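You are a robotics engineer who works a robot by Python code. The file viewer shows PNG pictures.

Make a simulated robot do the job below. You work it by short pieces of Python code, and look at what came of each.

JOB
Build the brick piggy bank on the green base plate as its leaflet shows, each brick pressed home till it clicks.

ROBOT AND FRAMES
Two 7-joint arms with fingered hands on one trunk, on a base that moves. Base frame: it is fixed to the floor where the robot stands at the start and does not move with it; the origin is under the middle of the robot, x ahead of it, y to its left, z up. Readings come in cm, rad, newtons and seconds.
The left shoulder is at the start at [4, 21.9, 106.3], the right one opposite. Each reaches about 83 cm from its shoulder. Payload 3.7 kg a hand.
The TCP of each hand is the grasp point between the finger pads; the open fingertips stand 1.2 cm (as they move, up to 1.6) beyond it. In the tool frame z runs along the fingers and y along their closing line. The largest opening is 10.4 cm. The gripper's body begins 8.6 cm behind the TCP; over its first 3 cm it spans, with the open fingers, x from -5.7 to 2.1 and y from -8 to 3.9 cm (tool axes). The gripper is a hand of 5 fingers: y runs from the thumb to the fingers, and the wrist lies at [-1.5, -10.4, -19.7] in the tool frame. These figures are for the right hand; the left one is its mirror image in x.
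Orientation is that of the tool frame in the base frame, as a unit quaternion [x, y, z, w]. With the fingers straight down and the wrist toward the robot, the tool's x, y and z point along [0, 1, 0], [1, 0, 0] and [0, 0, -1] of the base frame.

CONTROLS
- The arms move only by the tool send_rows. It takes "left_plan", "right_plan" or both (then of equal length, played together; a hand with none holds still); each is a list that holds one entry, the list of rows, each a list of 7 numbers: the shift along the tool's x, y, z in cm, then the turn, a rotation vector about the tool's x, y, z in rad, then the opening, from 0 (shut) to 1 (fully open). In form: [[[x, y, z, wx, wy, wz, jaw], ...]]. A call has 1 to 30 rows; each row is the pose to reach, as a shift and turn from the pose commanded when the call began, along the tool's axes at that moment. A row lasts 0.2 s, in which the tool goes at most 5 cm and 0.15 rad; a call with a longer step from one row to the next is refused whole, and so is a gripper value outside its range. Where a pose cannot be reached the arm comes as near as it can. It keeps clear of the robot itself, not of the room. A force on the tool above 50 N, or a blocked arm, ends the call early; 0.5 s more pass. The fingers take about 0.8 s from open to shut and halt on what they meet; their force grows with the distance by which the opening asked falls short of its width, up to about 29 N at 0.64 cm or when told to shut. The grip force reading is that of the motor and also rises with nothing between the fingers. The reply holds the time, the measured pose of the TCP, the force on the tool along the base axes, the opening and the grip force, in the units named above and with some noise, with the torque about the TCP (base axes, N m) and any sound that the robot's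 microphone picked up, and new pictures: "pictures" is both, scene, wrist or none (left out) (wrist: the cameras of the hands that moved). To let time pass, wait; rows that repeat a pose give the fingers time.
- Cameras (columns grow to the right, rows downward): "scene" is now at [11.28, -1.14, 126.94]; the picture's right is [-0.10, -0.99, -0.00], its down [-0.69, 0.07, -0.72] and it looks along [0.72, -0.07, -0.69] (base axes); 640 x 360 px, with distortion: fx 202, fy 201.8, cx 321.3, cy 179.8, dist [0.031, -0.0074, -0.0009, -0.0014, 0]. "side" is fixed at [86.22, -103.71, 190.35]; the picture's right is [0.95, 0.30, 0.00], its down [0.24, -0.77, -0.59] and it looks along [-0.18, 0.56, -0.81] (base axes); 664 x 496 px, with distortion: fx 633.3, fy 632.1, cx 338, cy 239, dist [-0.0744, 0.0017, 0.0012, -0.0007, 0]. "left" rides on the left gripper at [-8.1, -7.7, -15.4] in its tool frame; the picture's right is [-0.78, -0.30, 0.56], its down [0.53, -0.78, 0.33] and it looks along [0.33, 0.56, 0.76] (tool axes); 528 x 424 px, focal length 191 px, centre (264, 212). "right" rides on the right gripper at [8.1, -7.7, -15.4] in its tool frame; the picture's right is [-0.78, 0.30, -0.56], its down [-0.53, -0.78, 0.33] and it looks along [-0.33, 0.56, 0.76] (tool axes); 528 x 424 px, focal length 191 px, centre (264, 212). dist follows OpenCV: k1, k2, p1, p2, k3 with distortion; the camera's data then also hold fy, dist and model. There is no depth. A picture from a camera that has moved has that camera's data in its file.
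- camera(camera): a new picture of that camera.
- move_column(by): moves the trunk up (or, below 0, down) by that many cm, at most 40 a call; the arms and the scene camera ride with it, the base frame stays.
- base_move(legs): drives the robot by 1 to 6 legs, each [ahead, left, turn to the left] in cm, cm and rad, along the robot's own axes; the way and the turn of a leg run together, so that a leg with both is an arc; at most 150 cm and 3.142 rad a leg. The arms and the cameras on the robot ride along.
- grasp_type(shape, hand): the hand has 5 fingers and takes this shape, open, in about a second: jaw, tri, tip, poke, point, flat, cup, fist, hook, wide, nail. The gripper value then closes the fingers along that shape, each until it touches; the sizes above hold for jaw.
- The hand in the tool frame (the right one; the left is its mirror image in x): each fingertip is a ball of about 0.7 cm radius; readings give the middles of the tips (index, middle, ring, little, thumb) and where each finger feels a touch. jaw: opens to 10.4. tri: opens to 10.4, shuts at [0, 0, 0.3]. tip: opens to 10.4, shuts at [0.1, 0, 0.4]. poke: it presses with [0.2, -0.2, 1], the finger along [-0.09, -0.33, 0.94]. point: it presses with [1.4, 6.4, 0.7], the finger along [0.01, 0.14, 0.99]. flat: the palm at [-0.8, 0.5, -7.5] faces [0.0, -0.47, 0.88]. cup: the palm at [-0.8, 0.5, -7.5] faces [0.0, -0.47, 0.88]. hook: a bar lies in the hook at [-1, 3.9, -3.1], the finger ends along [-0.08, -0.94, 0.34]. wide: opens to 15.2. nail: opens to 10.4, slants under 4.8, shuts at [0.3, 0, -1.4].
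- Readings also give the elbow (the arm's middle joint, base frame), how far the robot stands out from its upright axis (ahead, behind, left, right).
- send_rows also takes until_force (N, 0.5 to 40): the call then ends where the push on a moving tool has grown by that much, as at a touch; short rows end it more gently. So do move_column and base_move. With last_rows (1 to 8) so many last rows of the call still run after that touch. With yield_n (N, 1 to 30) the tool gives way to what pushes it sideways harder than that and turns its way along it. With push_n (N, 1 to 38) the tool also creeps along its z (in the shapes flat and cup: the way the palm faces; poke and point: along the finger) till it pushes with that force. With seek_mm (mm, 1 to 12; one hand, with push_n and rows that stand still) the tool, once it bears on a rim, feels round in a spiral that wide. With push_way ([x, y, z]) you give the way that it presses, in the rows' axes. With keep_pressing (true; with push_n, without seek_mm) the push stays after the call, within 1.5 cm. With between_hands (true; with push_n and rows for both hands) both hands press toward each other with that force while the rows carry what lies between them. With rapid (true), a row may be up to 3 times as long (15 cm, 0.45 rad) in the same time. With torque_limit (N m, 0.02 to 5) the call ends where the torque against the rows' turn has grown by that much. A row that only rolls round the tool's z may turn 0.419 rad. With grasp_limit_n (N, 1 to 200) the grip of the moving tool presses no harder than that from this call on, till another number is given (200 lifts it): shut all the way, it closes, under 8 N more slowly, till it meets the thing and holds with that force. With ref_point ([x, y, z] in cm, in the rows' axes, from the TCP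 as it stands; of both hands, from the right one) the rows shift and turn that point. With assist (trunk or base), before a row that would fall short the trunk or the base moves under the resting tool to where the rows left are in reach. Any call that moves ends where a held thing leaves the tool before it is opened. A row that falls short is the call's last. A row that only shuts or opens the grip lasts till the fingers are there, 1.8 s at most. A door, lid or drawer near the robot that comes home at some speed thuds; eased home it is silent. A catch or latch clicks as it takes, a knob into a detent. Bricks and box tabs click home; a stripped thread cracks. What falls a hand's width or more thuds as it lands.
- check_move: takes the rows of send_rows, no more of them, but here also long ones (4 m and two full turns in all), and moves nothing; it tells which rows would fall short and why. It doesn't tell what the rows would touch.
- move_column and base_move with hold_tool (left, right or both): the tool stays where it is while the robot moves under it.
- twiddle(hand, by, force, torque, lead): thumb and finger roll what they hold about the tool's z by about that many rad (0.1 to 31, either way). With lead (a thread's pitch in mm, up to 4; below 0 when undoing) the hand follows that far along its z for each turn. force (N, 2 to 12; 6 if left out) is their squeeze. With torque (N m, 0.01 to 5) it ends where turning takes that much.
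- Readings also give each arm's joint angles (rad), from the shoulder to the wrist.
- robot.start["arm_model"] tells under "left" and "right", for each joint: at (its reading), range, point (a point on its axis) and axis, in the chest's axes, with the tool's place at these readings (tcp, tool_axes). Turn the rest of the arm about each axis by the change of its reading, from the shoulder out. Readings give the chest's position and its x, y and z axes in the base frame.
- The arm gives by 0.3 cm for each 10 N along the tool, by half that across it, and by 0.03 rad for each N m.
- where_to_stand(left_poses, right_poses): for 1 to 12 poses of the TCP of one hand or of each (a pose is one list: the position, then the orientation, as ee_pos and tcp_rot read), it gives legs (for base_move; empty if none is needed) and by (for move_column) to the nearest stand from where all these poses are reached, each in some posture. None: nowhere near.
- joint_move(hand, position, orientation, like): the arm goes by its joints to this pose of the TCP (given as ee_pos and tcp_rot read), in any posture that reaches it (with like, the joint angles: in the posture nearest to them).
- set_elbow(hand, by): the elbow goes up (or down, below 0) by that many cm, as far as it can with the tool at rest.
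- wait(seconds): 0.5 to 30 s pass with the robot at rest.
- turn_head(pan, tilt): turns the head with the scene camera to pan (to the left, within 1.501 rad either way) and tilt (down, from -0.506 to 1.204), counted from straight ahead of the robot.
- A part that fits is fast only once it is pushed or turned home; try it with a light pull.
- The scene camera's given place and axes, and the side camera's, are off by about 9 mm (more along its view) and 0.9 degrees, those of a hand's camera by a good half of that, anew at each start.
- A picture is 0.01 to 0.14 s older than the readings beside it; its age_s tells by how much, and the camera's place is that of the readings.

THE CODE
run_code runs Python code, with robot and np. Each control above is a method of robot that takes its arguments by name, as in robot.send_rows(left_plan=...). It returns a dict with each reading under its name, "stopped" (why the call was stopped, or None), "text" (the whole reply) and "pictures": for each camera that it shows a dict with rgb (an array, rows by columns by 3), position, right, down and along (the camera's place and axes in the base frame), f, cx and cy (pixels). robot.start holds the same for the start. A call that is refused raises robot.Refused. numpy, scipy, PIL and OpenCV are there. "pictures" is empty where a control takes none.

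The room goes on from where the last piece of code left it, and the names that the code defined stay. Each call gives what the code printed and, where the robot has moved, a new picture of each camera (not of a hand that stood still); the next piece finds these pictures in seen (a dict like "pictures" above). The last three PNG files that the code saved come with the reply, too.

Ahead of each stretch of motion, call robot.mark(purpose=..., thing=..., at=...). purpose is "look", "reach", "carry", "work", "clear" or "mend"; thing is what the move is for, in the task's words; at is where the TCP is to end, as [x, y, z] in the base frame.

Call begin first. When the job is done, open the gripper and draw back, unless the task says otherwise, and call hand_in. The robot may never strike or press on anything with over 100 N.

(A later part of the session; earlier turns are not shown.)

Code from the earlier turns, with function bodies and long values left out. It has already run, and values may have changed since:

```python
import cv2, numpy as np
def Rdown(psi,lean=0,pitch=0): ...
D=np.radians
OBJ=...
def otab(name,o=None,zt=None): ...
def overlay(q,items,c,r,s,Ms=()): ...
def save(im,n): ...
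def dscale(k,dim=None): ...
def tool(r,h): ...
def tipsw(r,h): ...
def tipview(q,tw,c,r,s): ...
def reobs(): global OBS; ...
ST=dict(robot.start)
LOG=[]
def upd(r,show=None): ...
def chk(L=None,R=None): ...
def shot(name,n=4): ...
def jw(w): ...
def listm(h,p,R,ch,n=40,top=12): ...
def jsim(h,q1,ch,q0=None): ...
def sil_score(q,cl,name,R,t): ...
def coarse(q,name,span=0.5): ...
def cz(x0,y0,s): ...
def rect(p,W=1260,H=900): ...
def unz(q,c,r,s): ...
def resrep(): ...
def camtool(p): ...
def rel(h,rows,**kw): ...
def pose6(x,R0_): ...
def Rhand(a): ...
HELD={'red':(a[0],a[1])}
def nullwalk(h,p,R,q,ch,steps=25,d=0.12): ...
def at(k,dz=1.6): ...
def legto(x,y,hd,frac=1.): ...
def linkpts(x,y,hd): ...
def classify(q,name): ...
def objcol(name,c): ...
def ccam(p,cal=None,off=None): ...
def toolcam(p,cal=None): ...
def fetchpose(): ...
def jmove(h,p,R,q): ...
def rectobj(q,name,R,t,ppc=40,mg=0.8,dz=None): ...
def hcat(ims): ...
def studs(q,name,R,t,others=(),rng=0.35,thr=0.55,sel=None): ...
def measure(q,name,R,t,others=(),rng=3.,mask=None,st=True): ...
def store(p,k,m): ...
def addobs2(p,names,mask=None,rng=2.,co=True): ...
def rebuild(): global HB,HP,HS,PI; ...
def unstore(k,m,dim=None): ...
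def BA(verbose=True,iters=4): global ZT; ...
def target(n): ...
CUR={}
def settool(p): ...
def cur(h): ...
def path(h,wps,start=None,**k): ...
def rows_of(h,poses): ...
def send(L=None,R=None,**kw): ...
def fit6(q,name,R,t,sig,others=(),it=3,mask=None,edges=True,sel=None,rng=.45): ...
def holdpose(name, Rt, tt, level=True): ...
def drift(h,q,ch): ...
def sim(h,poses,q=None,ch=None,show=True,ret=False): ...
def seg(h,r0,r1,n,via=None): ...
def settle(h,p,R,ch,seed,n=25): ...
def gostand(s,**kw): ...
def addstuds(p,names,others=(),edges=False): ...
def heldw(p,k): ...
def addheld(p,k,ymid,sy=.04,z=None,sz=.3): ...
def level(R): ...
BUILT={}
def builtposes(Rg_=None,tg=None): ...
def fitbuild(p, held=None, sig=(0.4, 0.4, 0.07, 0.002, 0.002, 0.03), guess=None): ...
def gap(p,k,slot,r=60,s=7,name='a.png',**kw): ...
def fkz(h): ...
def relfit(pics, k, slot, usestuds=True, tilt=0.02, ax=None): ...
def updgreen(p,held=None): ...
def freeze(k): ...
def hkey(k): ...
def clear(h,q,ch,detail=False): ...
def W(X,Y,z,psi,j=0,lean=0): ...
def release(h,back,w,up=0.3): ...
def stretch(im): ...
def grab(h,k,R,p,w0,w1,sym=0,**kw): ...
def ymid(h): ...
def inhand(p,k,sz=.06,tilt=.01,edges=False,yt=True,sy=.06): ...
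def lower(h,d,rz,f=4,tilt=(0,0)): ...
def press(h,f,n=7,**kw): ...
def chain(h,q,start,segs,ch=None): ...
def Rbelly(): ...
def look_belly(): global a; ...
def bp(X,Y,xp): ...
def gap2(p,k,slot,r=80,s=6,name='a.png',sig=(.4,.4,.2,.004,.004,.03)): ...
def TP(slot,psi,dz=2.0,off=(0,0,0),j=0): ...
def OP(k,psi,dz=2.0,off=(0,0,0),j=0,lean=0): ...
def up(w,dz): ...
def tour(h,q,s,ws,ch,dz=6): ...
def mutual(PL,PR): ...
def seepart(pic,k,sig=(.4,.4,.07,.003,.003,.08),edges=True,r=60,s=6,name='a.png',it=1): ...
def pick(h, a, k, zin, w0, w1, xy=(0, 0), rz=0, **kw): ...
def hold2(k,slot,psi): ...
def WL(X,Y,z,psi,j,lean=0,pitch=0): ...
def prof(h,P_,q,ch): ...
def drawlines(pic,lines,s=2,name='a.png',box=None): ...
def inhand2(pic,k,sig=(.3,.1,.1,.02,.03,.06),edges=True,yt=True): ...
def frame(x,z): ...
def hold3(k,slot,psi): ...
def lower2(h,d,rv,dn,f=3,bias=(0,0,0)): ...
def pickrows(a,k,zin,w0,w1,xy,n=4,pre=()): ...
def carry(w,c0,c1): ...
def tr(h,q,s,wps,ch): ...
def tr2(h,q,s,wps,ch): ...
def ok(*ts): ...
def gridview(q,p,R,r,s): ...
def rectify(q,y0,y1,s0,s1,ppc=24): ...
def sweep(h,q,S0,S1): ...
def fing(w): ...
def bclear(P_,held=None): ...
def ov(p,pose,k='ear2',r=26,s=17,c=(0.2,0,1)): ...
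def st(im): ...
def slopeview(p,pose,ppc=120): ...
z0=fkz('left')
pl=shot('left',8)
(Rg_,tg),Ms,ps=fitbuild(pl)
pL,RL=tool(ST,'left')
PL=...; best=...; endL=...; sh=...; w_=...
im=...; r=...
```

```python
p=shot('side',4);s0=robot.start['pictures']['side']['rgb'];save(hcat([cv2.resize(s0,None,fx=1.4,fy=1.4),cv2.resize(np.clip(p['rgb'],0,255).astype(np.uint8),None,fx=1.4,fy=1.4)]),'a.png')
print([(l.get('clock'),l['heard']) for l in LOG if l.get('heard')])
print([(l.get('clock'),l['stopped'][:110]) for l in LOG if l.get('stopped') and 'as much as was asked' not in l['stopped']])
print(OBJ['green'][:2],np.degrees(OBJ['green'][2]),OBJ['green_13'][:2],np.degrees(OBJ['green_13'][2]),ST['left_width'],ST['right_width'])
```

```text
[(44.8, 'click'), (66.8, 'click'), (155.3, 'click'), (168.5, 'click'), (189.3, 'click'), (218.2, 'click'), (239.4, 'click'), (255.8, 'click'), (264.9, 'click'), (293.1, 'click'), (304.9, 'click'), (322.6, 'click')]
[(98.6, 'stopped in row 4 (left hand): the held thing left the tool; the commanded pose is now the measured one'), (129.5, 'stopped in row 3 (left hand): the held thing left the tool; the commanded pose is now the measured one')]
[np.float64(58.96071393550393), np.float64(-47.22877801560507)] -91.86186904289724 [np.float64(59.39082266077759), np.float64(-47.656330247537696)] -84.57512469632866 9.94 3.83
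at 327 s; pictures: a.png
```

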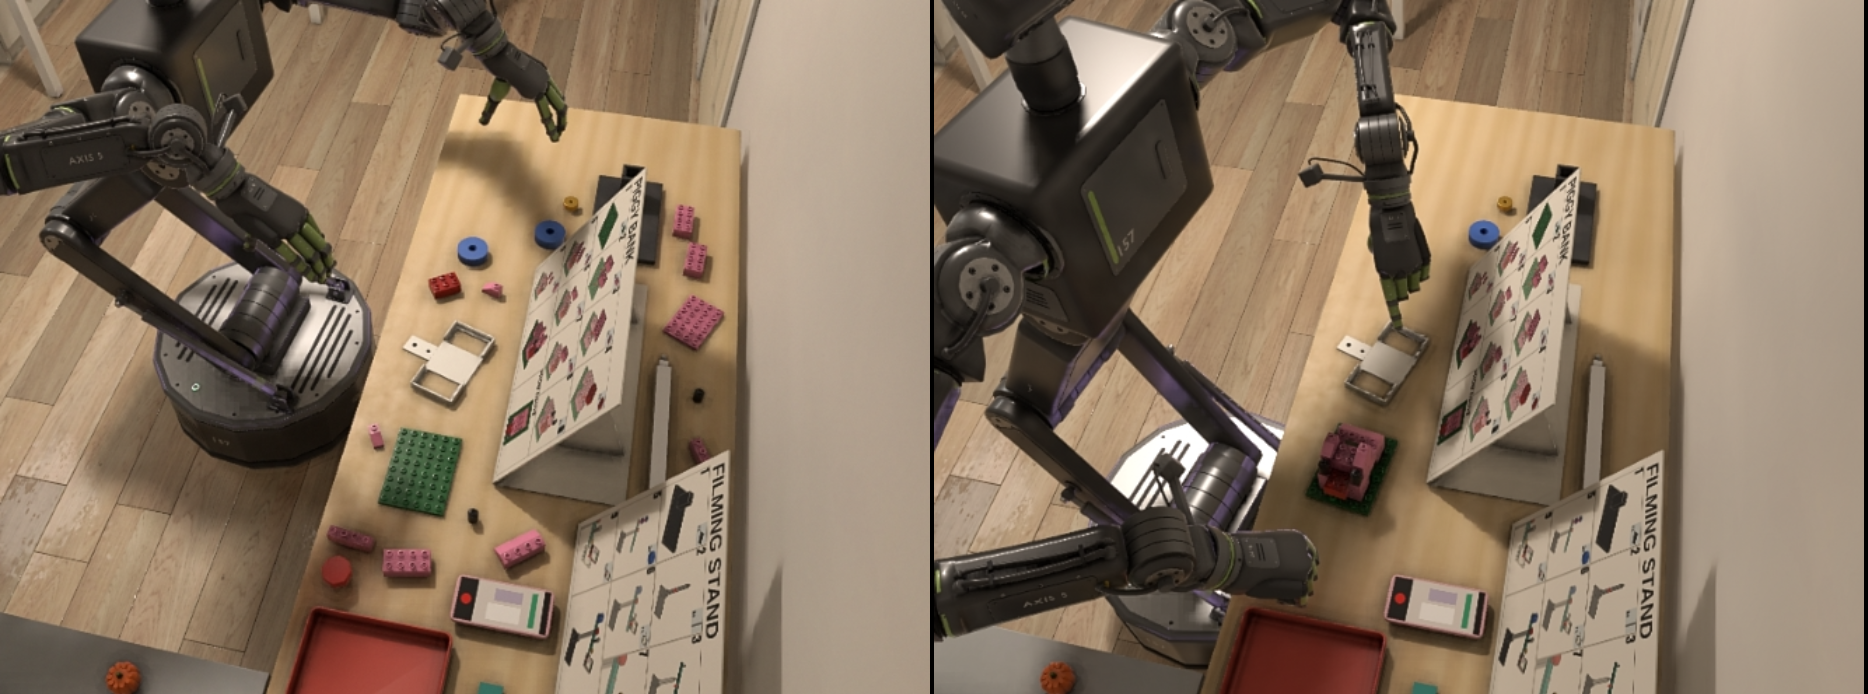

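Request:
hand_in()

```text
Handed in.
```

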